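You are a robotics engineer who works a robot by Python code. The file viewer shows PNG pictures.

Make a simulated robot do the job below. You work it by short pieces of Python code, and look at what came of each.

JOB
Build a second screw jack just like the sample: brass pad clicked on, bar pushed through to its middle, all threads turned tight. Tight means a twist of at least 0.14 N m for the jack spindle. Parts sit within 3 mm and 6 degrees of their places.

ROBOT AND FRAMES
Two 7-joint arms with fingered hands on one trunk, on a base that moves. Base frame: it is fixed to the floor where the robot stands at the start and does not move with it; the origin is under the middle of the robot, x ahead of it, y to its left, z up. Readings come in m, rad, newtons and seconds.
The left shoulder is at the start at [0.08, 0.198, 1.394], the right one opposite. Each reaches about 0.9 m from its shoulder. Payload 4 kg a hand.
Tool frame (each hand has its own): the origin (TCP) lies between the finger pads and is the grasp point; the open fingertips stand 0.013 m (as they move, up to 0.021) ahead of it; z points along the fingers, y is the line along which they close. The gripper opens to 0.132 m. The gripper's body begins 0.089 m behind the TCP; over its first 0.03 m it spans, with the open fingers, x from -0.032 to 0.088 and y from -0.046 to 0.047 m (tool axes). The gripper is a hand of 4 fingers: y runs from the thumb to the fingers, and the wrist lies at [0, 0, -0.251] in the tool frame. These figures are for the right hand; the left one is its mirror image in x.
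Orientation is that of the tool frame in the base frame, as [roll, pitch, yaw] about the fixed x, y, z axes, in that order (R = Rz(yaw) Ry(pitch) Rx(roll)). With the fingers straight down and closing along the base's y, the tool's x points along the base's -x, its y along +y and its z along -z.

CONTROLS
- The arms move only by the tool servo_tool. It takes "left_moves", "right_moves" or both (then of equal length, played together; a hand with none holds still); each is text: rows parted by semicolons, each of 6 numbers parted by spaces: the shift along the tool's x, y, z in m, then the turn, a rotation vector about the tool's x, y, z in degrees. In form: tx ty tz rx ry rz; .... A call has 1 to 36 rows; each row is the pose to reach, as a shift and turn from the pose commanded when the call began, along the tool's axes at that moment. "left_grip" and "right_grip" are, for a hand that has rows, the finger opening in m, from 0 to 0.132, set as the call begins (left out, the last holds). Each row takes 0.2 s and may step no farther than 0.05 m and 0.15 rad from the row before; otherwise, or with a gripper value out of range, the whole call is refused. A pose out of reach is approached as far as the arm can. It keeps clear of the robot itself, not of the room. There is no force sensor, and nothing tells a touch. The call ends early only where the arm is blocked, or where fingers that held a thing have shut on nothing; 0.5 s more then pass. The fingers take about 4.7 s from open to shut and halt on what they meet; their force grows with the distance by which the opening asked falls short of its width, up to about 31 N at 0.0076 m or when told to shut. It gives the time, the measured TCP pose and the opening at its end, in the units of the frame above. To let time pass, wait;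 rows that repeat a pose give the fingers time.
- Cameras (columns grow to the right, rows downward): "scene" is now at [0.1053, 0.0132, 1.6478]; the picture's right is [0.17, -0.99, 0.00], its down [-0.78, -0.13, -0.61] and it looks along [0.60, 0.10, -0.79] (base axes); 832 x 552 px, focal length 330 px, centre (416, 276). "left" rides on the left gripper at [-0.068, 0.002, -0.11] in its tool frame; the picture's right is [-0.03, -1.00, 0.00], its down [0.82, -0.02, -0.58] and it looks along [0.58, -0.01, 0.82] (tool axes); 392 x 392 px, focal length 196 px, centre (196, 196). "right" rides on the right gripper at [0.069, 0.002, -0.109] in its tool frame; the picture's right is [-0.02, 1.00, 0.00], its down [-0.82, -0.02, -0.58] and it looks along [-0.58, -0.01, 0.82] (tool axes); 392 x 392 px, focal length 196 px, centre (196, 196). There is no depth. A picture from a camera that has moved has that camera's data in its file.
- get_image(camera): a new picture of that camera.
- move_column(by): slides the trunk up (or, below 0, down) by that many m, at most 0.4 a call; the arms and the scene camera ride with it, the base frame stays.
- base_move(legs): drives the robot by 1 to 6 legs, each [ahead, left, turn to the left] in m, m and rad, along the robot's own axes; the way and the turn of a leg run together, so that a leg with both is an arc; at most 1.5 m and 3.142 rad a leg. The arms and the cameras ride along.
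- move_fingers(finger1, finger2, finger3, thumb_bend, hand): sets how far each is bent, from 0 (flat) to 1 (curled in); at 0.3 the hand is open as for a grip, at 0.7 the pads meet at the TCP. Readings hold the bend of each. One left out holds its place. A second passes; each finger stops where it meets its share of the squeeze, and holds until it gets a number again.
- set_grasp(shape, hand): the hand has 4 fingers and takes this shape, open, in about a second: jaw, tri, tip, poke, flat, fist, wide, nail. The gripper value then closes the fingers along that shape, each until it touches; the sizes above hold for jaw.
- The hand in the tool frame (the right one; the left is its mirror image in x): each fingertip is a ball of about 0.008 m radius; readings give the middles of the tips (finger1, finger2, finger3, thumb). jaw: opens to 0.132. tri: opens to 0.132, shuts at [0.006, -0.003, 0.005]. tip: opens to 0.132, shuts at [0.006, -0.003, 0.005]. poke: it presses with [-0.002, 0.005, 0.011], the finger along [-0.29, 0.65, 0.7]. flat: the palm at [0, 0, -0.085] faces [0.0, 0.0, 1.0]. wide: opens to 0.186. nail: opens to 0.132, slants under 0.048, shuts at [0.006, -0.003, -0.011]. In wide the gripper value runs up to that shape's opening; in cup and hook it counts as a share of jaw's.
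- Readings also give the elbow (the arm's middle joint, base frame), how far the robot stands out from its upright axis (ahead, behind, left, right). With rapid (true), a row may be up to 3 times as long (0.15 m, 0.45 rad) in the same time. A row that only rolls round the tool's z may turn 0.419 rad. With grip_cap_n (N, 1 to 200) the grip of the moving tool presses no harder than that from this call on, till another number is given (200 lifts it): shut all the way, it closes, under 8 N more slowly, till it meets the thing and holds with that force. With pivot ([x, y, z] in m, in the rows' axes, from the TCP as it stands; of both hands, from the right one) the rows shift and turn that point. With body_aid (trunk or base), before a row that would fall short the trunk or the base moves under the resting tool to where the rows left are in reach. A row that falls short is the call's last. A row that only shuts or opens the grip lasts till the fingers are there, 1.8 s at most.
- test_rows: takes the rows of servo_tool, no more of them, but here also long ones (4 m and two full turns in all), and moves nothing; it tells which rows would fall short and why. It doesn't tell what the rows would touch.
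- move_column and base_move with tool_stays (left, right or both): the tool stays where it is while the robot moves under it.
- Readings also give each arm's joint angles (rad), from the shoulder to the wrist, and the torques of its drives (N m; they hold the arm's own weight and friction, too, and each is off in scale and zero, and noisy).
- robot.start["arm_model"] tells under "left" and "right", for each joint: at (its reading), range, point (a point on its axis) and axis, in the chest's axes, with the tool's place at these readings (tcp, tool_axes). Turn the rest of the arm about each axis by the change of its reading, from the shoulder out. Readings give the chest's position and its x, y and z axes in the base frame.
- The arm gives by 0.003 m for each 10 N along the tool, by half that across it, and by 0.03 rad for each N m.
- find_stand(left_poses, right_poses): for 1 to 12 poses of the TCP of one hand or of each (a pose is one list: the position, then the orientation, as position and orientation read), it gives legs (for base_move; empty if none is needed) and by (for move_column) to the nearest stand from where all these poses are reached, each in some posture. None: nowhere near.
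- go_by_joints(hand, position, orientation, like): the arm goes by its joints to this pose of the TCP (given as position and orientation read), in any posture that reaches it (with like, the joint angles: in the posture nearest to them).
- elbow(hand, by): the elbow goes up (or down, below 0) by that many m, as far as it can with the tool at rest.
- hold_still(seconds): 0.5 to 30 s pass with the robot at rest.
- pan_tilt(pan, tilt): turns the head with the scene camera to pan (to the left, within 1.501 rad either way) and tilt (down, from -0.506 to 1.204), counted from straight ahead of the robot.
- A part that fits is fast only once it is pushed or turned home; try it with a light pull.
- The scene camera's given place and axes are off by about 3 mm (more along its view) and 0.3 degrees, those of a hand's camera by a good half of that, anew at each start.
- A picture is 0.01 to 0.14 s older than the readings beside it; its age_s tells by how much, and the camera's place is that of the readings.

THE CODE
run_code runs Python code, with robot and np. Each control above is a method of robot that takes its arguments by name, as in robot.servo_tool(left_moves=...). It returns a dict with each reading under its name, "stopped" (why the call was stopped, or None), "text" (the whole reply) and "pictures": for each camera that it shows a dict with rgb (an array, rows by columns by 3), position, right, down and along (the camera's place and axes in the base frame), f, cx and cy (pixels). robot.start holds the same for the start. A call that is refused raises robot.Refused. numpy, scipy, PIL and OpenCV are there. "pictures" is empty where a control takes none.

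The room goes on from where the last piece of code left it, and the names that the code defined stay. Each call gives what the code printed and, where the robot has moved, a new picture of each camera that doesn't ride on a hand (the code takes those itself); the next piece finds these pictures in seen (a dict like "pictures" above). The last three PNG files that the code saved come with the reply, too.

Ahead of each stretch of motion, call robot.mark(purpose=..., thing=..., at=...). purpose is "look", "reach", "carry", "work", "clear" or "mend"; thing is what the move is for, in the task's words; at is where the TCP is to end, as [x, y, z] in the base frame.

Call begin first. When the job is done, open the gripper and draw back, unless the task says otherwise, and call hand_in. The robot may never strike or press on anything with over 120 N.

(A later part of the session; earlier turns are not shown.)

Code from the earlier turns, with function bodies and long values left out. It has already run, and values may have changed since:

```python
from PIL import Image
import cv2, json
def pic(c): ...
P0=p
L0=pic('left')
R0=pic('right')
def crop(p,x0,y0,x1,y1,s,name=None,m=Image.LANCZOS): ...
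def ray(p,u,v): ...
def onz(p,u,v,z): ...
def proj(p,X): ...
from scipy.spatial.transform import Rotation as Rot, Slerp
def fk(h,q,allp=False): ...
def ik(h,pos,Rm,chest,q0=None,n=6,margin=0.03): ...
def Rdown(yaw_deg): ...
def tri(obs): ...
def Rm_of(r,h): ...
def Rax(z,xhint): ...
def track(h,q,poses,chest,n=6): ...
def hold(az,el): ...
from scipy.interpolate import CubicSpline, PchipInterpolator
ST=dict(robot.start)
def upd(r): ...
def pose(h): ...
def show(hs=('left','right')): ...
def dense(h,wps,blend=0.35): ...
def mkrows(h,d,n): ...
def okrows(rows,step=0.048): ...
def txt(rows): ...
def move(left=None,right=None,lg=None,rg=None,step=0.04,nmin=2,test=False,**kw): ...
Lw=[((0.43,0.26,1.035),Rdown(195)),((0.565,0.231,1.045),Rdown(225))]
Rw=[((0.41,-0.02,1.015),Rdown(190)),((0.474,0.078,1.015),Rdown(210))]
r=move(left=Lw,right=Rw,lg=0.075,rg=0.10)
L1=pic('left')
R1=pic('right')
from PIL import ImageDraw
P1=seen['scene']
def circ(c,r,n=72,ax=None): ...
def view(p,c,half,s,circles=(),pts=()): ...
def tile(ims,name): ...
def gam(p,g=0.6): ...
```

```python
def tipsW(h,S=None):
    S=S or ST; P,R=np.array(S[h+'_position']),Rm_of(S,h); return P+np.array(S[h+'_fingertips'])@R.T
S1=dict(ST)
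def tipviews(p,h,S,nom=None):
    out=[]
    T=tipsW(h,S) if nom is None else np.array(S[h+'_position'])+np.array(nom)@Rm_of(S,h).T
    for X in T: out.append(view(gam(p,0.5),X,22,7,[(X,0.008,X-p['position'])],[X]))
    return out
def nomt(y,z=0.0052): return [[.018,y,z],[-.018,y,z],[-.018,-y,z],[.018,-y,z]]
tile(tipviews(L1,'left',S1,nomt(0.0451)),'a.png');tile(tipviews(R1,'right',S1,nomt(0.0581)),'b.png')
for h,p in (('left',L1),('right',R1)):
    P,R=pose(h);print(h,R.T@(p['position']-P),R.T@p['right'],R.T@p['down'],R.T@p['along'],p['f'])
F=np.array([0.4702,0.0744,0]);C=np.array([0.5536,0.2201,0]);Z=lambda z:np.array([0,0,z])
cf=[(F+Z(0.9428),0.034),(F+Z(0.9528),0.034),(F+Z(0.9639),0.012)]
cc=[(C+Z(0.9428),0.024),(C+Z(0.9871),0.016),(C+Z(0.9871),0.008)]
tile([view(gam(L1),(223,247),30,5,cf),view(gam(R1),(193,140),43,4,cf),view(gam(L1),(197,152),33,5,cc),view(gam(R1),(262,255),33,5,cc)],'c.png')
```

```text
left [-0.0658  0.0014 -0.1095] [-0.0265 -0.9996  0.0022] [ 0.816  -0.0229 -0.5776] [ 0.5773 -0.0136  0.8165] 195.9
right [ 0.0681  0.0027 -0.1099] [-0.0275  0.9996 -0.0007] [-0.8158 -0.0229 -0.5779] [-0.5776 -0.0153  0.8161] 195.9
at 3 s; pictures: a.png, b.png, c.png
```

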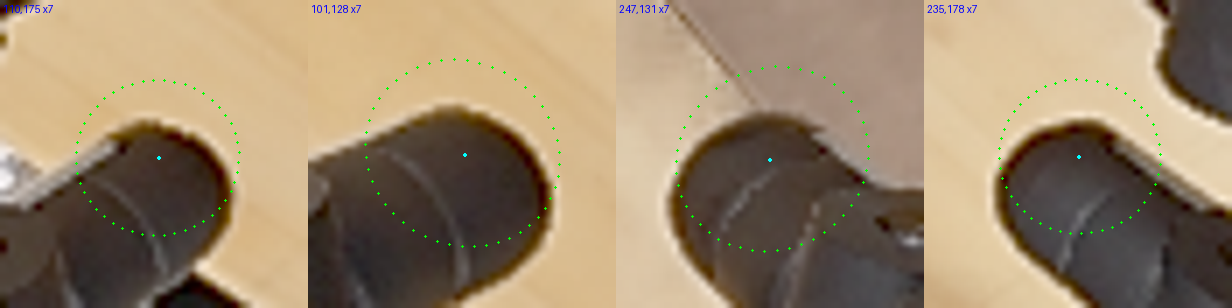

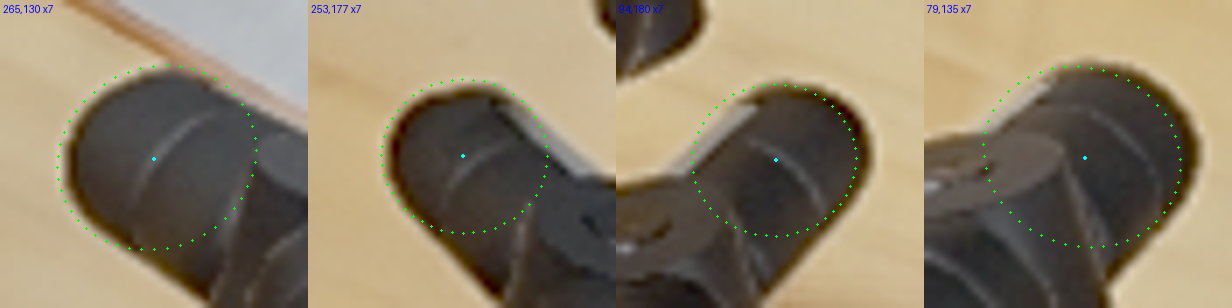

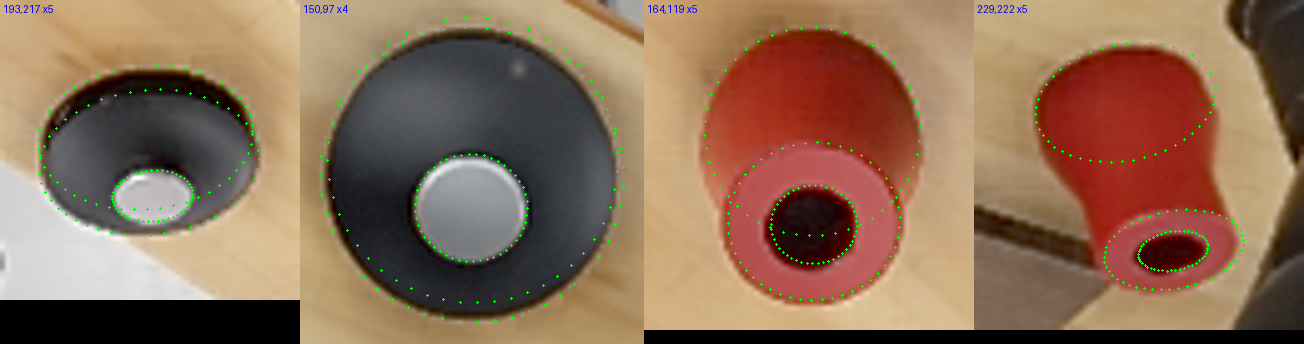

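```python
for S,ps in ((robot.start,(L0,R0)),(S1,(L1,R1))):
  for h,p in zip(('left','right'),ps):
    P,R=np.array(S[h+'_position']),Rm_of(S,h);print(h,R.T@(p['position']-P),R.T@p['right'],R.T@p['down'],R.T@p['along'],p['position'])
    T,A=fk(h,S[h+'_joint angles']);Cx=np.array(S['chest axes']).T;print('   fk',Cx@T+S['chest position'],P)
for i in range(3):
    r=robot.get_image(camera='left');print(r['pictures']['left']['position'],r.get('left_position'),r.get('left_fingertips'),r.get('t'))
print(r['text'])
```

```text
left [-0.0675  0.0008 -0.109 ] [-0.0267 -0.9997 -0.0006] [ 0.8163 -0.0215 -0.5773] [ 0.577  -0.0159  0.8166] [0.4382 0.2716 1.0963]
   fk [0.3679 0.2712 0.9868] [0.3705 0.2708 0.9874]
right [ 0.0681  0.0022 -0.1099] [-0.025   0.9997  0.0012] [-0.8158 -0.0197 -0.5781] [-0.5779 -0.0154  0.816 ] [ 0.3149 -0.0677  1.0969]
   fk [ 0.3818 -0.0709  0.9876] [ 0.383  -0.0699  0.987 ]
left [-0.0658  0.0014 -0.1095] [-0.0265 -0.9996  0.0022] [ 0.816  -0.0229 -0.5776] [ 0.5773 -0.0136  0.8165] [0.6073 0.2795 1.1535]
   fk [0.5616 0.2319 1.0448] [0.5624 0.2323 1.0436]
right [ 0.0681  0.0027 -0.1099] [-0.0275  0.9996 -0.0007] [-0.8158 -0.0229 -0.5779] [-0.5776 -0.0153  0.8161] [0.4116 0.0466 1.1236]
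   fk [0.4711 0.0779 1.0156] [0.4724 0.0779 1.0138]
[0.6073 0.2795 1.1535] None None None
[0.6073 0.2795 1.1535] None None None
[0.6073 0.2795 1.1535] None None None
taken
at 3 s; pictures: none, as the robot has not moved
```

```python
CT={'left':[],'right':[]}
def Rc(p): 
    M=np.c_[p['right'],p['down'],p['along']];u,s,v=np.linalg.svd(M);return u@v
def logct(h,p,S):
    P,R=np.array(S[h+'_position']),Rm_of(S,h);CT[h].append((R.T@(p['position']-P),R.T@Rc(p)))
for S,ps in ((robot.start,(L0,R0)),(S1,(L1,R1))):
  for h,p in zip(('left','right'),ps): logct(h,p,S); p['h']=h; p['S']=S
def toolpose(p):
    h=p['h'];t=np.mean([c[0] for c in CT[h]],0);Rr=Rot.from_matrix([c[1] for c in CT[h]]).mean().as_matrix()
    q=p.get('raw',p);R=Rc(q)@Rr.T;return q['position']-R@t,R
CORR={'left':np.array([0,-0.0018,0,0,0,0.]),'right':np.array([-0.001,0,0,0,0,0.]),'scene':np.zeros(6)}
P0['h']=P1['h']='scene'
def cor(p,c=None):
    p=p.get('raw',p);c=CORR[p['h']] if c is None else c;q=dict(p);M=Rc(p);q['position']=p['position']+M@c[:3];M=M@Rot.from_rotvec(c[3:]).as_matrix()
    q['right'],q['down'],q['along']=M.T;q['raw']=p;return q
def shot(h):
    p=pic(h);p['h']=h;p['S']=dict(ST)
    if h!='scene': logct(h,p,ST)
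    return cor(p)
L1,R1=cor(L1),cor(R1)
print('stud',tri([(L1,558.5/2.5,641/2.5),(R1,481.5/2.5,374/2.5)]))
print('cone top',tri([(L1,493.5/2.5,410.5/2.5),(R1,669/2.5,681/2.5)]))
print('knot',tri([(L1,562/2.5,479/2.5),(R1,556/2.5,545/2.5)]))
# table height by texture correlation
def rect(p,z,x0,x1,y0,y1,res=0.001):
    xs=np.arange(x0,x1,res);ys=np.arange(y0,y1,res);X,Y=np.meshgrid(xs,ys,indexing='ij')
    uv=proj(p,np.stack([X,Y,0*X+z],-1)).astype(np.float32)-0.5
    return cv2.remap(p['rgb'],uv[...,0],uv[...,1],cv2.INTER_LINEAR)
def hp(a):
    g=np.log(a.astype(np.float32)[...,1]+5);g=cv2.GaussianBlur(g,(0,0),1.2)-cv2.GaussianBlur(g,(0,0),6);return (g-g.mean())/g.std()
for z in np.arange(0.934,0.949,0.002):
    a,b,c=[hp(rect(p,z,0.49,0.56,0.115,0.18)) for p in (L1,R1,P0)]
    print(round(z,3),(a*b).mean().round(2),(a*c).mean().round(2),(b*c).mean().round(2))
print('board corner',onz(L1,526/2.5,194/2.5,0.951),[ (z,onz(R1,294/2.5,582/2.5,z),onz(R1,630/2.5,685/2.5,z),onz(L1,660/2.5,360/2.5,z)) for z in (0.948,0.951,0.954)],onz(R1,294/2.5,568/2.5,0.941),onz(R1,628/2.5,675/2.5,0.941))
```

```text
stud (array([0.4709, 0.0741, 0.9621]), [array([0.48, 0.05]), array([ 0.77, -0.33])])
cone top (array([0.5552, 0.2206, 0.9859]), [array([ 1.5 , -0.09]), array([ 1.2 , -0.23])])
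knot (array([0.5395, 0.152 , 0.9412]), [array([0.91, 0.04]), array([ 0.88, -0.34])])
0.934 -0.06 0.02 -0.1
0.936 -0.03 0.01 -0.09
0.938 0.0 0.0 -0.05
0.94 0.04 0.0 -0.02
0.942 0.05 0.01 -0.02
0.944 0.03 0.05 -0.03
0.946 0.0 0.12 -0.03
0.948 -0.0 0.14 -0.03
board corner [0.6083 0.2622 0.951 ] [(0.948, array([0.6205, 0.0439, 0.948 ]), array([0.6105, 0.2493, 0.948 ]), array([0.61  , 0.1762, 0.948 ])), (0.951, array([0.6169, 0.0439, 0.951 ]), array([0.6071, 0.2458, 0.951 ]), array([0.61  , 0.1777, 0.951 ])), (0.954, array([0.6134, 0.044 , 0.954 ]), array([0.6038, 0.2423, 0.954 ]), array([0.6099, 0.1793, 0.954 ]))] [0.6186 0.0411 0.941 ] [0.6105 0.2497 0.941 ]
at 3 s; pictures: none, as the robot has not moved
```

```python
ZT=0.941
r=move(left=[((0.556,0.2215,1.015),Rdown(225)),((0.555,0.2205,0.982),Rdown(225))],right=[((0.471,0.0742,0.9555),Rdown(210))],lg=0.045,rg=0.08,step=0.02)
L2=shot('left');R2=shot('right')
print(toolpose(L2)[0],toolpose(R2)[0],CT['left'][-1][0],CT['right'][-1][0])
crop(L2,0,0,392,392,2.5,'l.png');crop(R2,0,0,392,392,2.5,'r.png')
```

```text
4 rows
t 4.6 stopped None chest [0.0012, -0.0001, 1.3932]
left [0.5565, 0.2223, 0.9842] [ 179.7   -0.2 -134.9] w 0.0448 q [0.049, 0.133, 0.812, 1.002, 2.121, 2.543, -1.85] 
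   tq [-0.31, 13.1, 11.65, 5.85, -0.05, -0.04, -0.13] el [0.2589, 0.2074, 1.1569] 
   tips [[-0.018, 0.0301, 0.005], [0.0176, 0.0293, 0.005], [0.0177, -0.0294, 0.0051], [-0.018, -0.0299, 0.0046]] [0.57, 0.57, 0.57, 0.56]
right [0.4722, 0.0748, 0.9639] [ 178.2    1.  -149.6] w 0.0814 q [-0.595, 0.021, 1.047, 0.756, 0.85, -2.267, -0.682] 
   tq [1.15, 4.75, 6.72, 1.28, -1.17, -0.64, -0.07] el [0.2202, -0.1042, 1.1777] 
   tips [[0.0179, 0.0483, 0.0047], [-0.0177, 0.0525, 0.0037], [-0.0176, -0.0474, 0.0051], [0.0183, -0.0477, 0.005]] [0.46, 0.43, 0.46, 0.46]
[0.5559 0.2214 0.9842] [0.4724 0.0762 0.9643] [-0.0649  0.0009 -0.1094] [ 0.0667  0.0038 -0.1106]
at 5 s; pictures: scene, l.png, r.png
```

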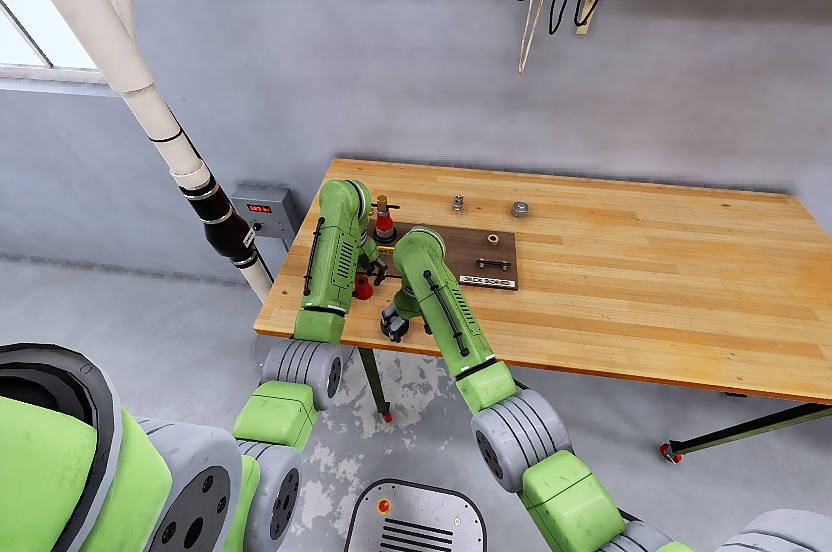

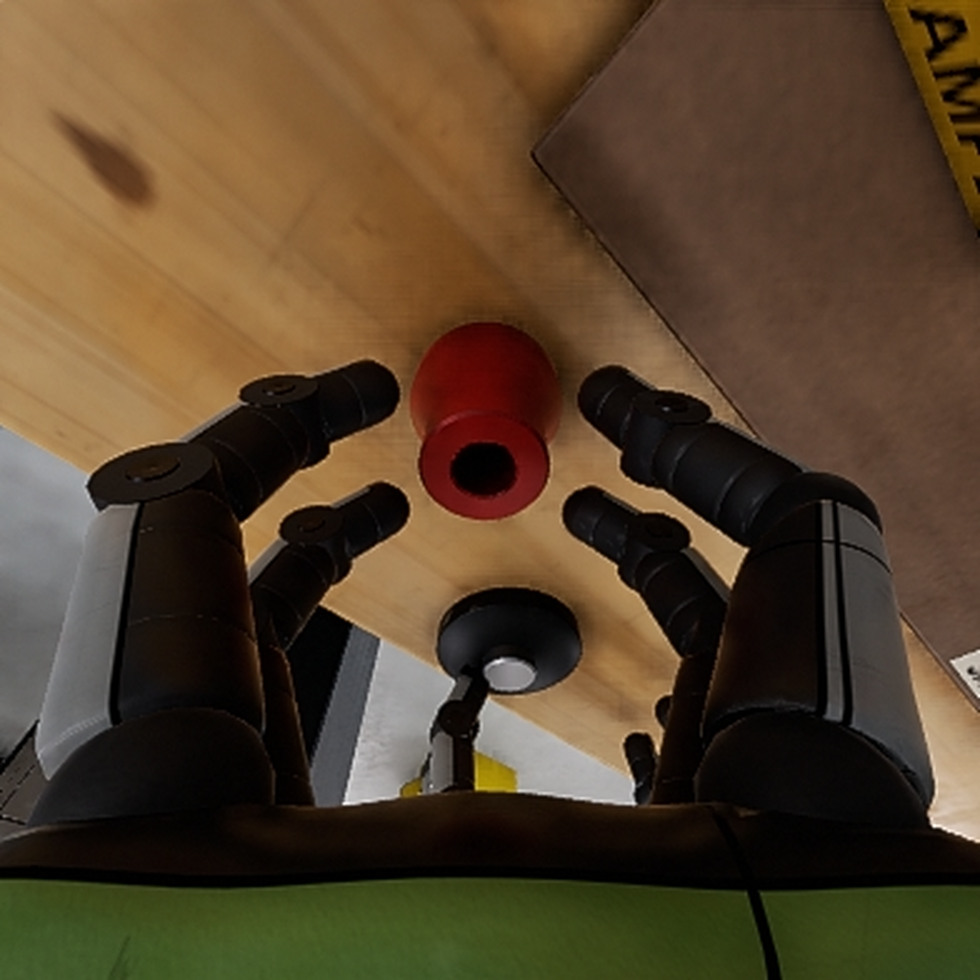

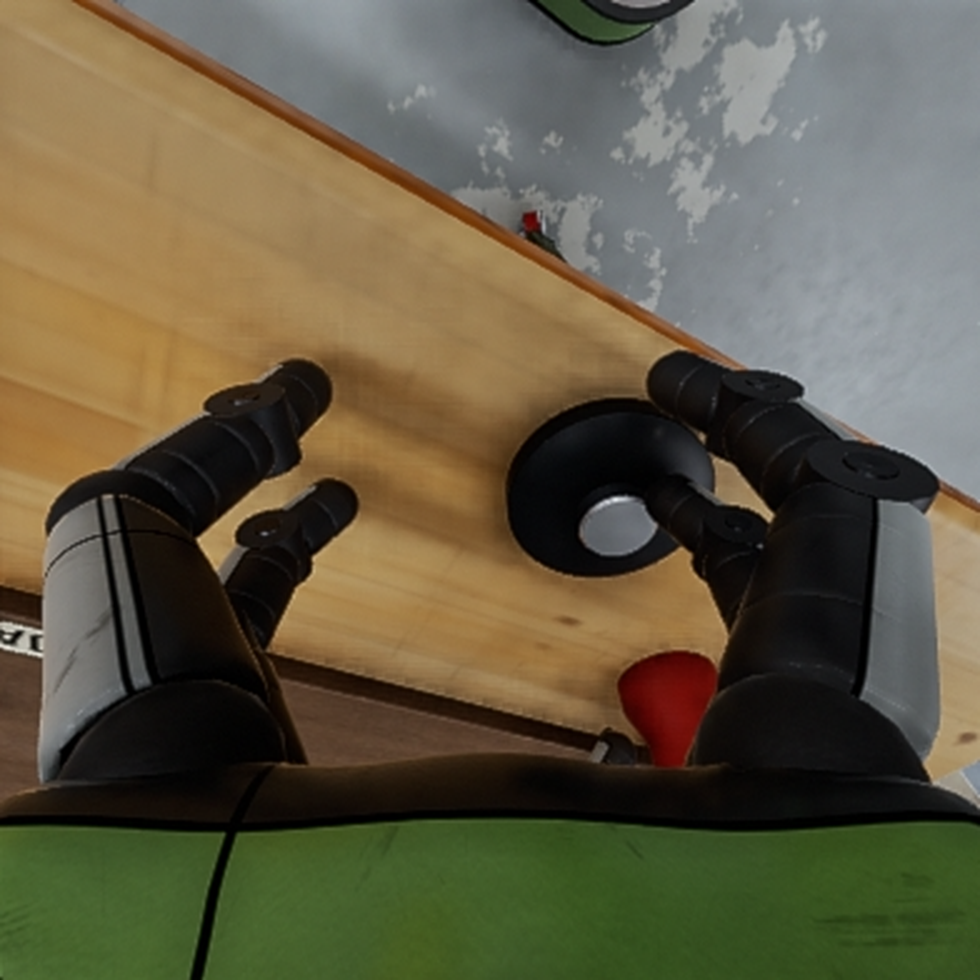

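```python
print('stud',tri([(L2,508.5/2.5,674/2.5),(R2,618.5/2.5,527/2.5)]), onz(R2,618.5/2.5,527/2.5,0.962),onz(L2,508.5/2.5,674/2.5,0.962))
print('cone',onz(L2,484/2.5,468/2.5,0.986),onz(L1,493.5/2.5,410.5/2.5,0.986),tri([(L2,484/2.5,468/2.5),(L1,493.5/2.5,410.5/2.5)]))
print('knot',onz(R2,567/2.5,621/2.5,0.941),tri([(R2,567/2.5,621/2.5),(R1,556/2.5,545/2.5)]))
F=onz(R2,618.5/2.5,527/2.5,0.962)*[1,1,0]
cf=[(F+Z(0.941),0.033),(F+Z(0.949),0.033),(F+Z(0.962),0.012)]
tile([view(gam(L2),F+Z(.95),40,7,cf),view(gam(R2),F+Z(.95),50,6,cf)],'c.png')
```

```text
stud (array([0.4766, 0.1239, 0.9617]), [array([ 0.45, -0.03]), array([ 0.65, -0.18])]) [0.4769 0.1233 0.962 ] [0.4765 0.1245 0.962 ]
cone [0.5549 0.2215 0.986 ] [0.5541 0.2215 0.986 ] (array([0.5531, 0.22  , 0.9823]), [array([-0.32, -0.06]), array([0.23, 0.04])])
knot [0.5405 0.1521 0.941 ] (array([0.5395, 0.1509, 0.9422]), [array([-0.26,  0.09]), array([ 0.22, -0.07])])
at 5 s; pictures: c.png
```

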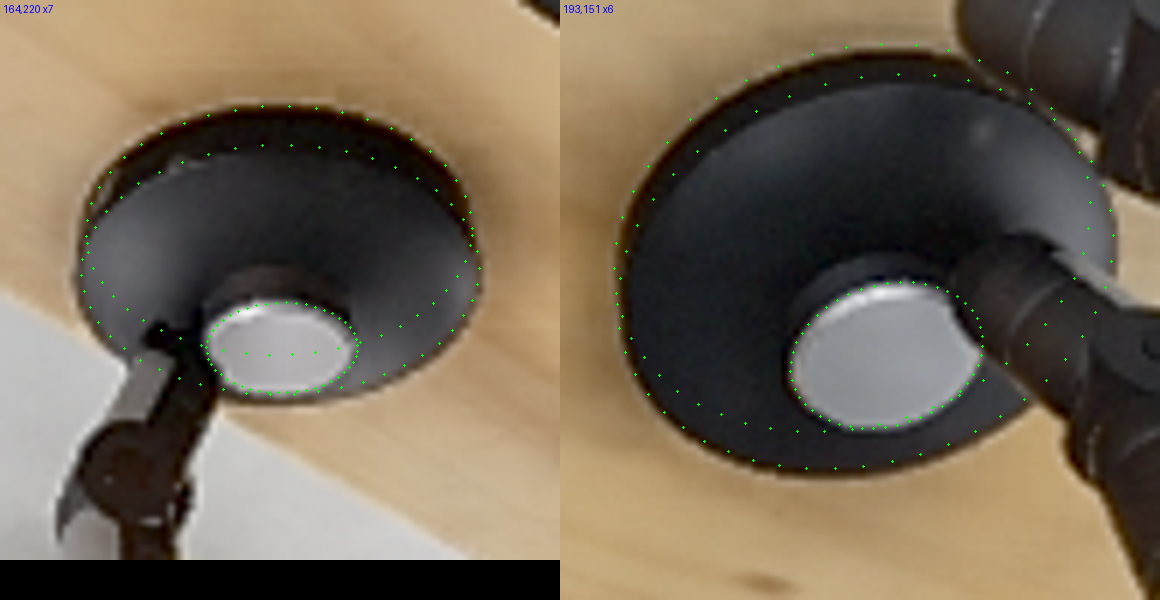

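```python
def rel(left=None,right=None,lg=None,rg=None,**kw):
    a={}
    if left is not None:a['left_moves']=txt(left)
    if right is not None:a['right_moves']=txt(right)
    if lg is not None:a['left_grip']=lg
    if rg is not None:a['right_grip']=rg
    r=upd(robot.servo_tool(**a,**kw));show([h for h,x in (('left',left),('right',right)) if x is not None]);return r
O=[0,0,0,0,0,0]
robot.mark(purpose='mend',thing='jack foot that shifted; left hand grips the red body',at=[0.471,0.074,0.987])
r=rel(left=[O]*4,right=[[0,0,-z,0,0,0] for z in (0.008,0.018,0.028,0.032)],lg=0.0,rg=0.09,grip_cap_n=25)
print(r['text'][:300])
L3=shot('left');crop(L3,0,0,392,392,2.5,'l.png')
def P6(p,R): return list(map(float,p))+list(map(float,Rot.from_matrix(R).as_euler('xyz')))
print(robot.find_stand(left_poses=[P6((0.85,0.28,0.955),Rdown(225)),P6((0.75,0.0,1.11),Rdown(225)),P6((0.75,0,1.0),hold(-45,12))],right_poses=[P6((0.94,-0.175,0.96),Rdown(200)),P6((0.915,0.015,0.97),Rdown(210)),P6((0.75,0,1.09),Rdown(210))])['text'])
```

```text
t 6.9 stopped None chest [0.0034, 0.001, 1.3914]
left [0.555, 0.221, 0.9825] [ 179.7   -0.3 -134.9] w 0.0126 q [0.047, 0.113, 0.848, 0.984, 2.121, 2.545, -1.848] 
   tq [-0.17, 15.81, 13.35, 6.67, -0.01, -0.03, -0.14] el [0.2581, 0.2051, 1.1579] 
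   tips [[-0.0181, 0.0137, 0.0035], [0.0182, 0.0087, 0.003], [0.0182, -0.0092, 0.0027], [-0.0208, -0.0103, 0.0031]] [0.67, 0.7, 0.7, 0.67]
right [0.4696, 0.075, 0.9881] [ 179.7    0.1 -149.7] w 0.0888 q [-0.609, 0.035, 1.07, 0.791, 0.932, -2.423, -0.562] 
   tq [0.2, 12.57, 13.41, 6.24, -0.01, 0.02, -0.06] el [0.2202, -0.0981, 1.1783] 
   tips [[0.0184, 0.0529, 0.0053], [-0.0181, 0.0527, 0.0051], [-0.0178, -0.053, 0.0057], [0.0178, -0.0527, 0.006]] [0.43, 0.43, 0.43, 0.43]
t: 6.9
left_position: [0.555, 0.221, 0.9825]
left_orientation: [3.136, -0.006, -2.354]
left_width: 0.0126
left_shape: jaw
left_bend: [0.67, 0.7, 0.7, 0.67]
left_fingertips: [[-0.0181, 0.0137, 0.0035], [0.0182, 0.0087, 0.003], [0.0182, -0.0092, 0.0027], [-0.0208, -0.0103, 0.0031]]
left_joint angles: 
legs: [[0.3, -0.075, 0.0], [0.0, 0.0, 0.262]]
by: 0.0
at 7 s; pictures: scene, l.png
```

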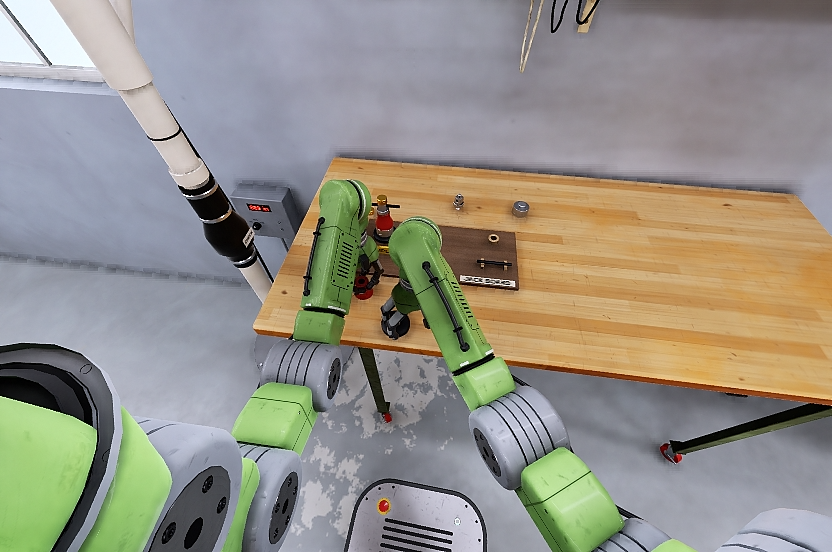

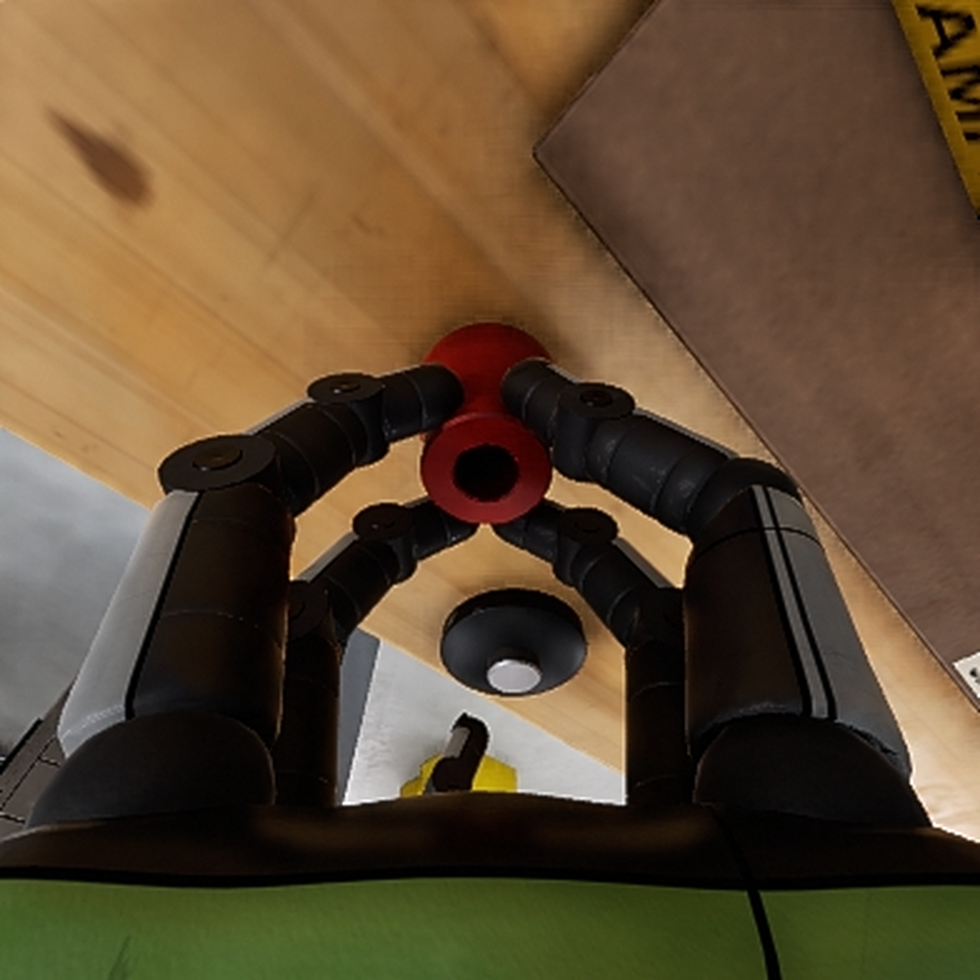

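```python
robot.mark(purpose='carry',thing='red jack body',at=[0.555,0.221,1.005])
r=rel(left=[[0,0,-z,0,0,0] for z in (0.005,0.013,0.022)])
L4=shot('left');R3=shot('right')
tile([view(gam(L3),(196,170),60,5),view(gam(L4),(196,170),60,5)],'a.png');crop(R3,0,0,392,392,2.5,'r.png')
```

```text
t 7.9 stopped None chest [0.0031, 0.0007, 1.3914]
left [0.5558, 0.2202, 1.0057] [ 179.7   -0.3 -134.9] w 0.0117 q [0.045, 0.103, 0.941, 0.939, 2.054, 2.625, -1.913] 
   tq [-0.33, 15.56, 12.7, 6.4, -0.05, -0.11, -0.09] el [0.2595, 0.2076, 1.1712] 
   tips [[-0.0181, 0.0137, 0.0035], [0.0176, 0.0072, 0.0036], [0.0176, -0.0078, 0.0029], [-0.0208, -0.0103, 0.0031]] [0.67, 0.71, 0.71, 0.67]
at 8 s; pictures: scene, a.png, r.png
```

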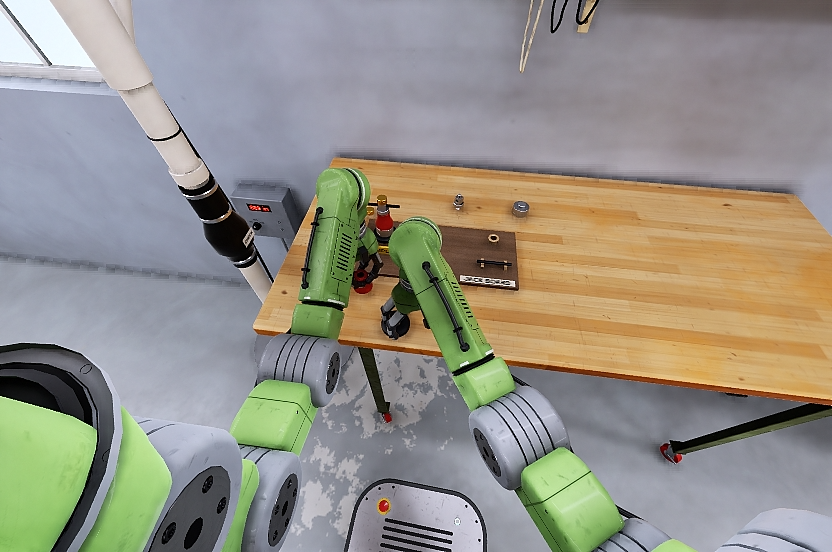

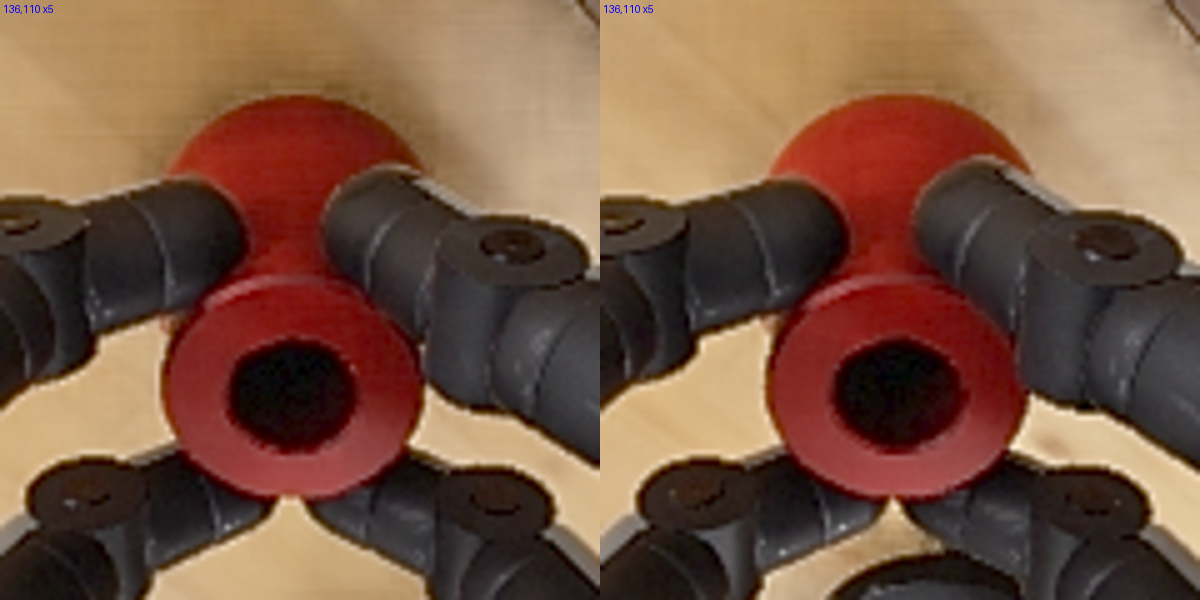

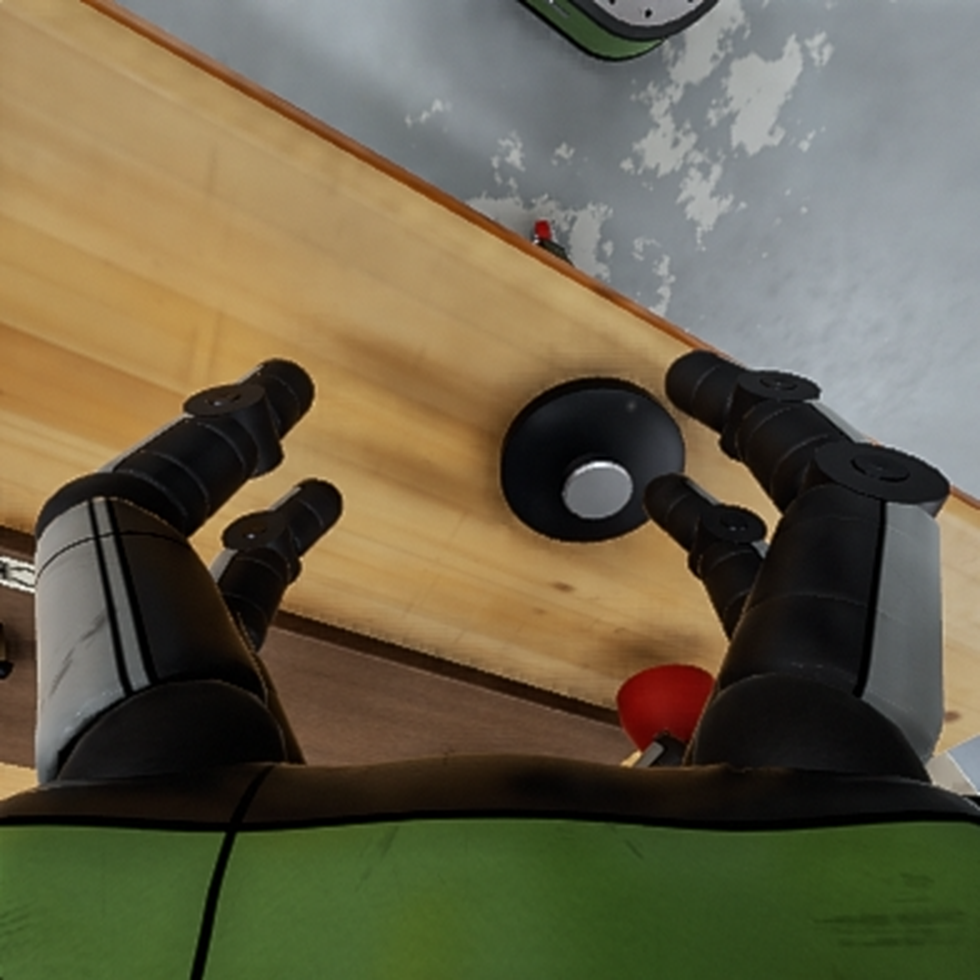

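```python
F=onz(R3,597.5/2.5,490/2.5,0.962);print(F)
robot.mark(purpose='reach',thing='jack foot',at=[0.477,0.124,0.955])
r=move(left=[((0.585,0.31,1.03),Rdown(225))],right=[((0.474,0.105,0.988),Rdown(210)),((F[0],F[1],0.976),Rdown(210))],step=0.025)
R4=shot('right');crop(R4,0,0,392,392,2.5,'r.png');print(toolpose(R4)[0])
```

```text
[0.4795 0.1218 0.962 ]
5 rows
t 9.5 stopped None chest [0.0035, 0.0014, 1.3914]
left [0.5854, 0.3112, 1.029] [-179.7    0.1 -135.3] w 0.0117 q [0.22, 0.293, 0.878, 0.794, 2.11, 2.562, -2.044] 
   tq [-0.71, 17.27, 13.37, 6.98, 0.06, -0.15, -0.05] el [0.2892, 0.2461, 1.1975] 
   tips [[-0.0181, 0.0137, 0.0035], [0.0176, 0.0072, 0.0036], [0.0176, -0.0078, 0.0029], [-0.0208, -0.0103, 0.0031]] [0.67, 0.71, 0.71, 0.67]
right [0.4805, 0.1219, 0.9771] [-179.9   -0.5 -150.2] w 0.0888 q [-0.674, 0.227, 0.908, 0.688, 0.843, -2.304, -0.574] 
   tq [0.44, 14.35, 13.47, 6.46, -0.08, 0.15, -0.16] el [0.2403, -0.0697, 1.1907] 
   tips [[0.0184, 0.0529, 0.0053], [-0.0181, 0.0527, 0.0051], [-0.0178, -0.053, 0.0057], [0.0178, -0.0527, 0.006]] [0.43, 0.43, 0.43, 0.43]
[0.481  0.1211 0.9762]
at 10 s; pictures: scene, r.png
```

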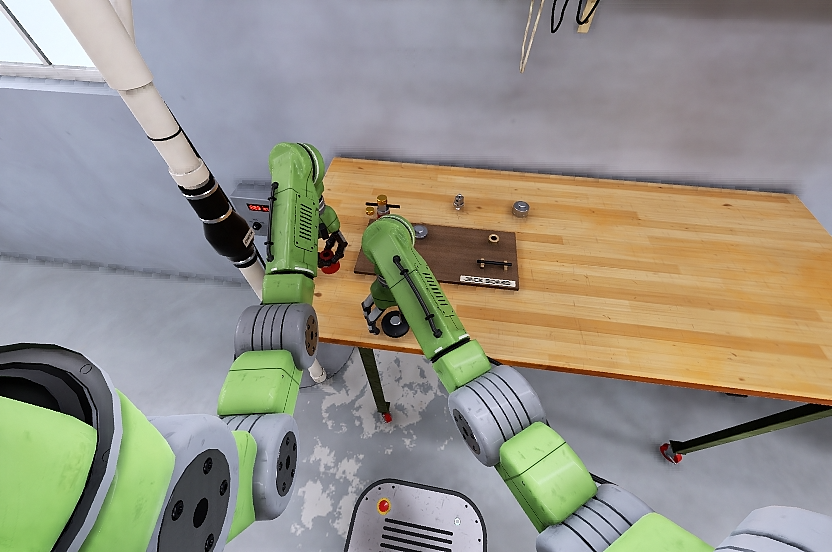

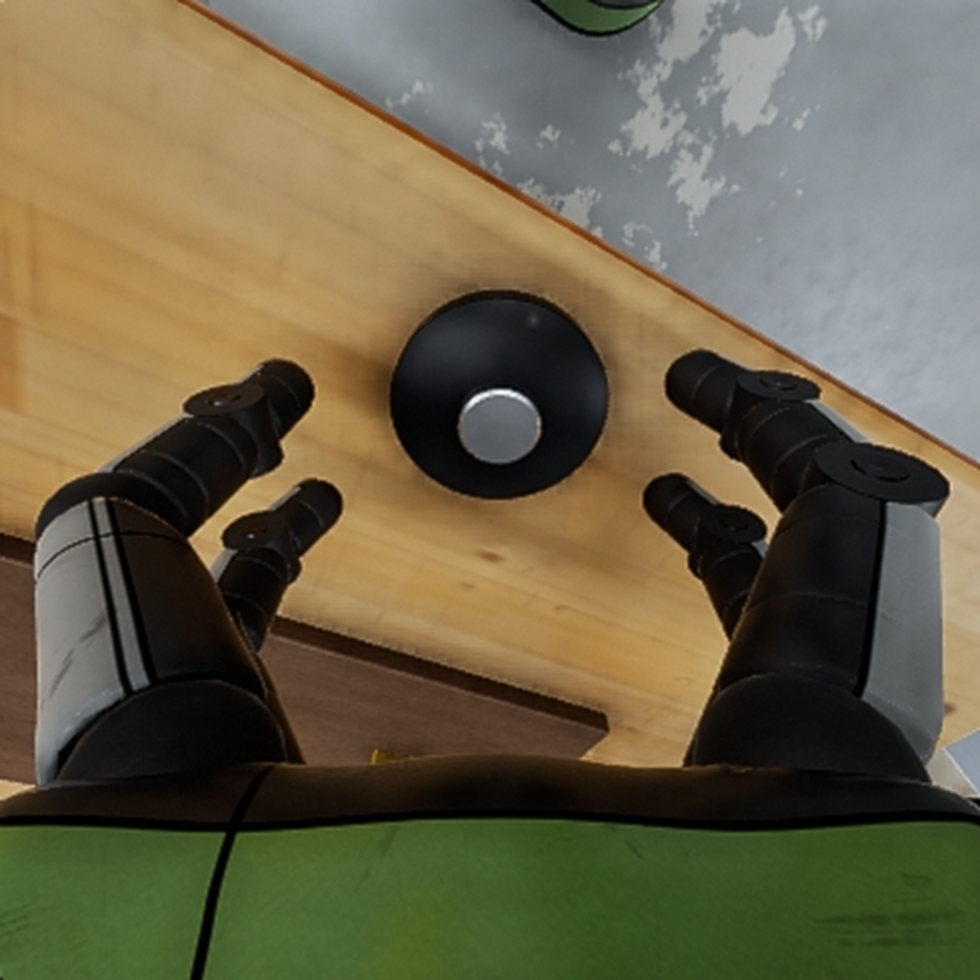

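```python
def tcam(p,P=np.zeros(3),R=np.eye(3)):
    h=p['h'];t=np.mean([c[0] for c in CT[h]],0);Rr=Rot.from_matrix([c[1] for c in CT[h]]).mean().as_matrix()
    if h in FIX: t,Rr=FIX[h]
    q={k:v for k,v in p.items() if k!='raw'};q['position']=P+R@t;q['right'],q['down'],q['along']=(R@Rr).T;return cor(q)
FIX={}
print([c[0] for c in CT['right']],[c[0] for c in CT['left']])
X=onz(tcam(R4),500/2.5,426.5/2.5,0.9766-0.962);print(X)
d=np.array([X[0],X[1],0.9766-0.9555,0,0,0])
r=rel(right=[d*[1,1,.4,1,1,1],d*[1,1,.8,1,1,1],d],rg=0.072)
R5=shot('right');print(toolpose(R5)[0]);crop(R5,0,0,392,392,2.5,'r.png')
```

```text
[array([ 0.0681,  0.0022, -0.1099]), array([ 0.0681,  0.0027, -0.1099]), array([ 0.0667,  0.0038, -0.1106]), array([ 0.066 ,  0.0015, -0.1118]), array([ 0.0675,  0.0012, -0.1093])] [array([-0.0675,  0.0008, -0.109 ]), array([-0.0658,  0.0014, -0.1095]), array([-0.0649,  0.0009, -0.1094]), array([-0.0667,  0.0016, -0.1091]), array([-0.0684,  0.0007, -0.1096])]
[0.0011 0.0026 0.0146]
t 10.6 stopped None chest [0.0037, 0.0025, 1.392]
right [0.4798, 0.124, 0.9545] [-179.9   -0.5 -150.2] w 0.072 q [-0.679, 0.232, 0.848, 0.7, 0.796, -2.231, -0.616] 
   tq [0.07, 14.32, 13.78, 6.52, -0.03, 0.17, -0.1] el [0.2418, -0.069, 1.1807] 
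   tips [[0.0179, 0.042, 0.005], [-0.0176, 0.0423, 0.0062], [-0.018, -0.0421, 0.0045], [0.0184, -0.0453, 0.0055]] [0.49, 0.49, 0.49, 0.47]
[0.4794 0.1233 0.9532]
at 11 s; pictures: scene, r.png
```

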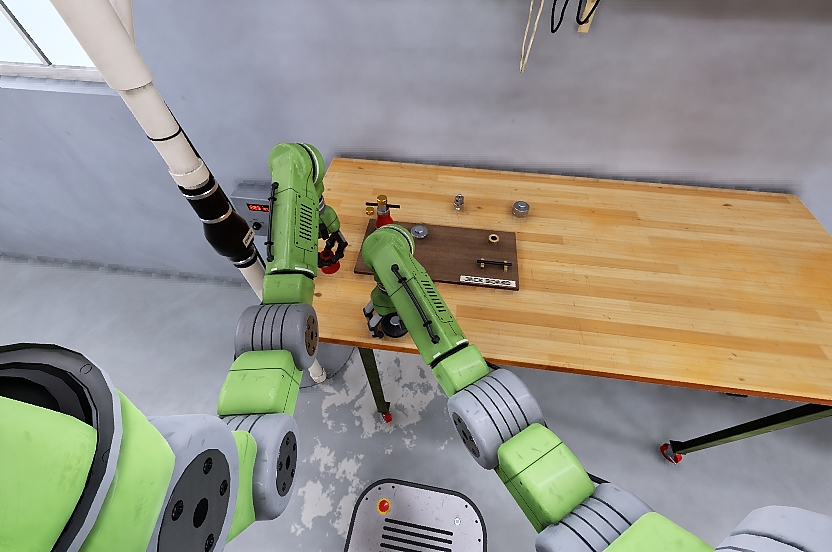

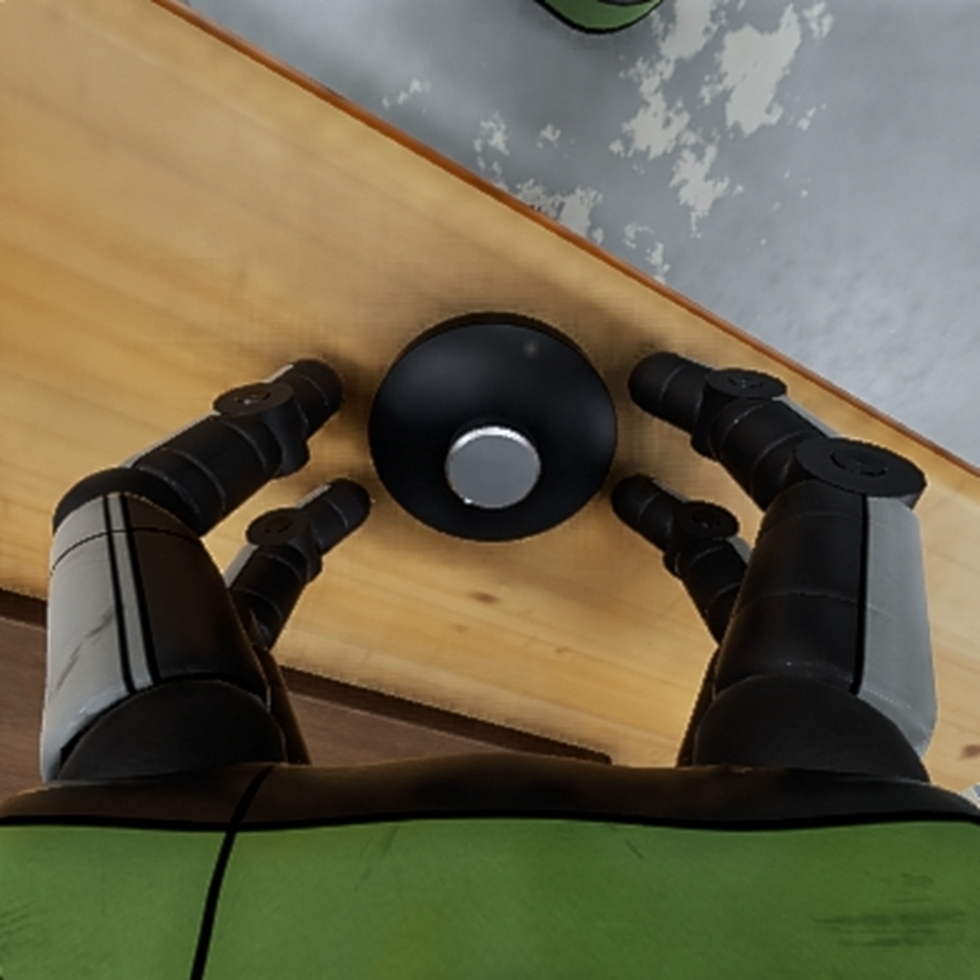

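```python
r=rel(right=[[0,0,0.001,0,0,0]]*3,rg=0.0,grip_cap_n=25)
R6=shot('right')
robot.mark(purpose='carry',thing='jack foot',at=[0.75,0.0,0.965])
r=rel(right=[[0,0,-z,0,0,0] for z in (0.005,0.015,0.03,0.04)])
R7=shot('right')
tile([view(gam(R6),(196,170),75,4),view(gam(R7),(196,170),75,4)],'a.png')
for base in [(0.32,-0.15,15),(0.33,-0.14,10)]:
    Rb=Rot.from_euler('z',base[2],degrees=True).as_matrix();pb=np.array([base[0],base[1],0])
    def chk(h,p,R,zc=1.41):
        e,q=ik(h,Rb.T@(np.array(p)-pb),Rb.T@R,np.array([0,0,zc]),n=8);print(' ',h,p,round(e,4),q.round(2))
    print(base)
    chk('left',(0.85,0.28,0.955),Rdown(225));chk('left',(0.75,0,1.11),Rdown(225))
    for az in (-20,-40,-60): chk('left',(0.75,0,1.0),hold(az,12))
    chk('right',(0.94,-0.175,0.96),Rdown(200));chk('right',(0.92,0.015,0.97),Rdown(210));chk('right',(0.75,0,1.09),Rdown(210));chk('right',(0.69,-0.12,0.975),Rdown(270))
```

```text
t 11.3 stopped None chest [0.0036, 0.0023, 1.392]
right [0.4795, 0.1241, 0.954] [-180.    -0.4 -150.3] w 0.0529 q [-0.679, 0.23, 0.848, 0.702, 0.792, -2.227, -0.618] 
   tq [0.22, 12.91, 12.32, 5.81, 0.21, -0.02, -0.12] el [0.2359, -0.0702, 1.1824] 
   tips [[0.0182, 0.0328, 0.005], [-0.017, 0.0321, 0.0049], [-0.0181, -0.034, 0.0046], [0.0195, -0.0347, 0.0046]] [0.55, 0.56, 0.54, 0.53]
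t 12.5 stopped None chest [0.004, 0.0026, 1.3919]
right [0.4796, 0.1245, 0.9954] [-180.    -0.4 -150.3] w 0.0528 q [-0.681, 0.222, 0.97, 0.66, 0.878, -2.354, -0.532] 
   tq [0.95, 17.2, 15.02, 6.86, 0.01, 0.0, -0.13] el [0.2418, -0.068, 1.1978] 
   tips [[0.0182, 0.0328, 0.005], [-0.017, 0.0321, 0.0049], [-0.0181, -0.034, 0.0046], [0.0195, -0.0347, 0.0046]] [0.55, 0.56, 0.54, 0.53]
(0.32, -0.15, 15)
  left (0.85, 0.28, 0.955) 0.0 [ 0.15  0.49  0.59  0.58  2.46  2.04 -1.88]
  left (0.75, 0, 1.11) 0.0049 [-0.41 -0.29  1.63  0.72  1.87  2.83 -1.9 ]
  left (0.75, 0, 1.0) 0.0 [-0.13 -0.46 -0.06  2.07 -2.11  0.59 -2.97]
  left (0.75, 0, 1.0) 0.0 [ 0.16 -0.85  1.06  1.18  1.79 -1.29  0.26]
  left (0.75, 0, 1.0) 0.1128 [-0.03 -0.08 -0.21  2.16 -2.51  1.5  -2.97]
  right (0.94, -0.175, 0.96) 0.0 [-0.03  0.47  0.23  1.17  2.24  2.39  0.61]
  right (0.92, 0.015, 0.97) 0.0 [-0.36  0.68  0.48  0.45  0.64 -1.97 -0.83]
  right (0.75, 0, 1.09) 0.0 [-0.55 -0.15  1.55  0.58  1.09 -2.63 -0.19]
  right (0.69, -0.12, 0.975) 0.0013 [-0.43 -0.65  1.19  1.39  0.99 -2.5  -1.46]
(0.33, -0.14, 10)
  left (0.85, 0.28, 0.955) 0.0 [ 0.24  0.47  0.29  1.07  2.3   2.31 -2.05]
  left (0.75, 0, 1.11) 0.0176 [-0.35 -0.44  1.63  0.89  1.27 -2.83 -2.48]
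  left (0.75, 0, 1.0) 0.0024 [-0.08 -0.48 -0.21  2.2  -2.08  0.54 -2.97]
  left (0.75, 0, 1.0) 0.0 [ 0.27 -0.91  0.98  1.32  1.79 -1.32  0.27]
  left (0.75, 0, 1.0) 0.1137 [ 0.04 -0.16 -0.21  2.23 -2.52  1.48 -2.97]
  right (0.94, -0.175, 0.96) 0.0 [-0.11  0.36  0.54  0.89  0.81 -2.26 -0.82]
  right (0.92, 0.015, 0.97) 0.0 [-0.44  0.72  0.42  0.47  0.64 -1.96 -0.84]
  right (0.75, 0, 1.09) 0.0 [-0.63 -0.11  1.48  0.64  1.14 -2.69 -0.15]
  right (0.69, -0.12, 0.975) 0.0011 [-0.51 -0.59  1.13  1.41  1.04 -2.57 -1.42]
at 13 s; pictures: scene, a.png
```

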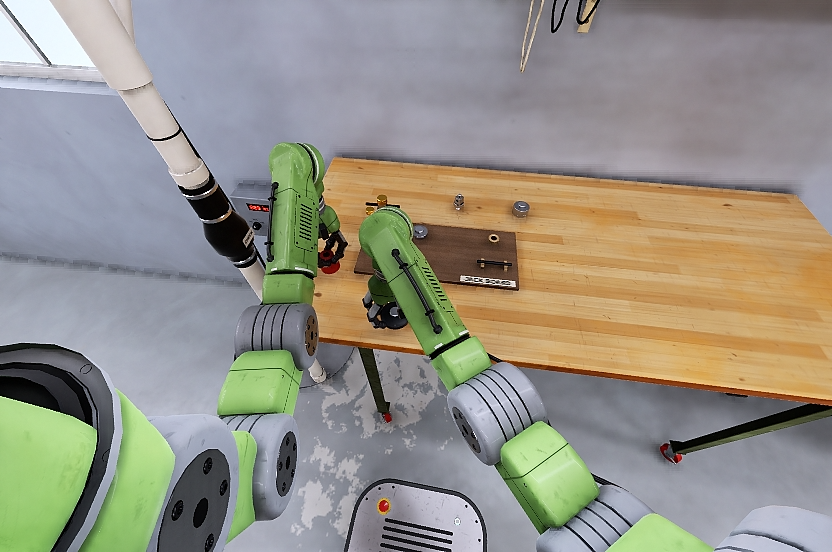

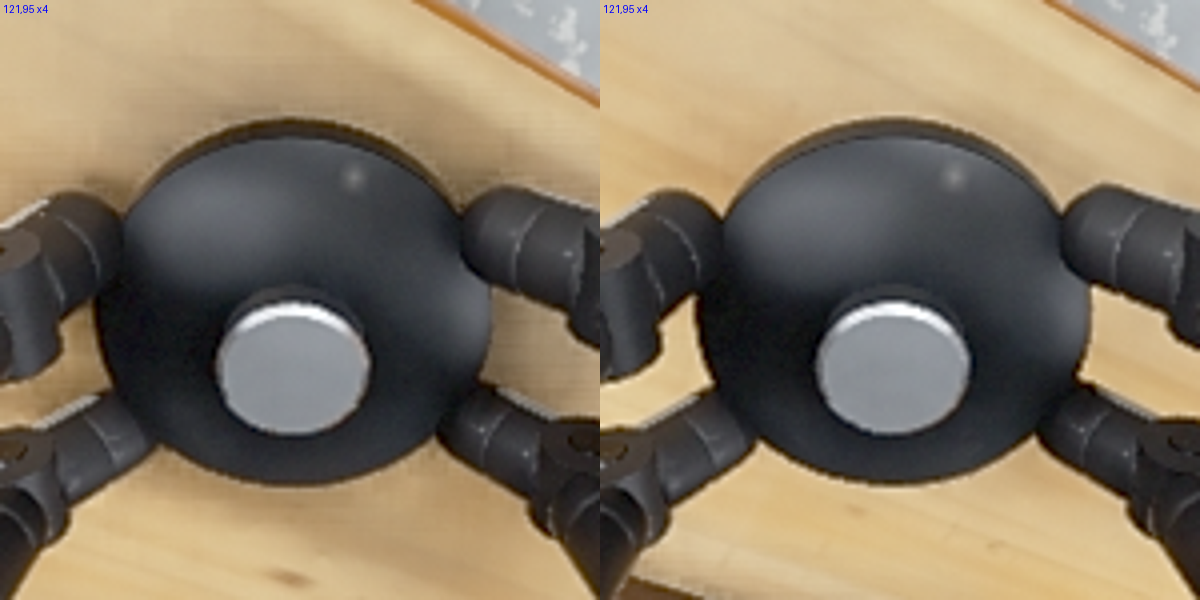

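```python
SITE=np.array([0.76,0.01,0])
robot.mark(purpose='carry',thing='jack foot',at=[0.76,0.01,0.965])
r=move(right=[((0.486,0.035,1.005),Rdown(205))],step=0.035)
r=upd(robot.base_move(legs=[[0.2786,-0.1884,0.262]],tool_stays='left'));show();print(r['text'][:200],ST['robot x, y, heading'])
R8=shot('right');crop(R8,0,0,392,392,2.5,'r.png')
L8=shot('left');crop(L8,0,0,392,392,2.5,'l.png')
```

```text
4 rows
t 13.8 stopped None chest [0.005, 0.0012, 1.391]
right [0.4855, 0.0338, 1.0044] [ 179.7    0.3 -154.5] w 0.0528 q [-0.52, -0.037, 1.187, 0.77, 0.96, -2.463, -0.538] 
   tq [0.5, 14.06, 15.0, 6.81, 0.01, -0.01, -0.04] el [0.2233, -0.1168, 1.1883] 
   tips [[0.0182, 0.0328, 0.005], [-0.017, 0.0321, 0.0049], [-0.0181, -0.034, 0.0046], [0.0195, -0.0347, 0.0046]] [0.55, 0.56, 0.54, 0.53]
t 21.7 stopped None chest [0.3009, -0.1506, 1.3892]
left [0.5825, 0.3074, 1.0274] [-179.7   -0.1 -135.2] w 0.0116 q [0.508, -0.592, 1.557, 1.04, 2.019, 2.676, -2.684] 
   tq [-0.3, 8.11, 13.5, 6.57, -0.03, -0.05, -0.1] el [0.3699, 0.1033, 1.1867] 
   tips [[-0.0181, 0.0137, 0.0035], [0.0176, 0.0072, 0.0036], [0.0176, -0.0078, 0.0029], [-0.0214, -0.0095, 0.0038]] [0.67, 0.71, 0.71, 0.67]
right [0.7578, 0.0062, 1.0038] [ 179.9    0.1 -139.6] w 0.0528 q [-0.52, -0.03, 1.18, 0.764, 0.956, -2.461, -0.539] 
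   tq [0.25, 13.52, 15.43, 7.48, -0.01, 0.03, -0.1] el [0.5422, -0.2087, 1.189] 
   tips [[0.0182, 0.0328, 0.005], [-0.017, 0.0321, 0.0049], [-0.0181, -0.034, 0.0046], [0.0195, -0.0347, 0.0046]] [0.55, 0.56, 0.54, 0.53]
t: 21.7
left_position: [0.5825, 0.3074, 1.0274]
left_orientation: [-3.136, -0.001, -2.359]
left_width: 0.0116
left_shape: jaw
left_bend: [0.67, 0.71, 0.71, 0.67]
left_fingertips: [[-0.0181, 0.0137, 0. [0.2977, -0.1532, 0.263]
at 22 s; pictures: scene, r.png, l.png
```

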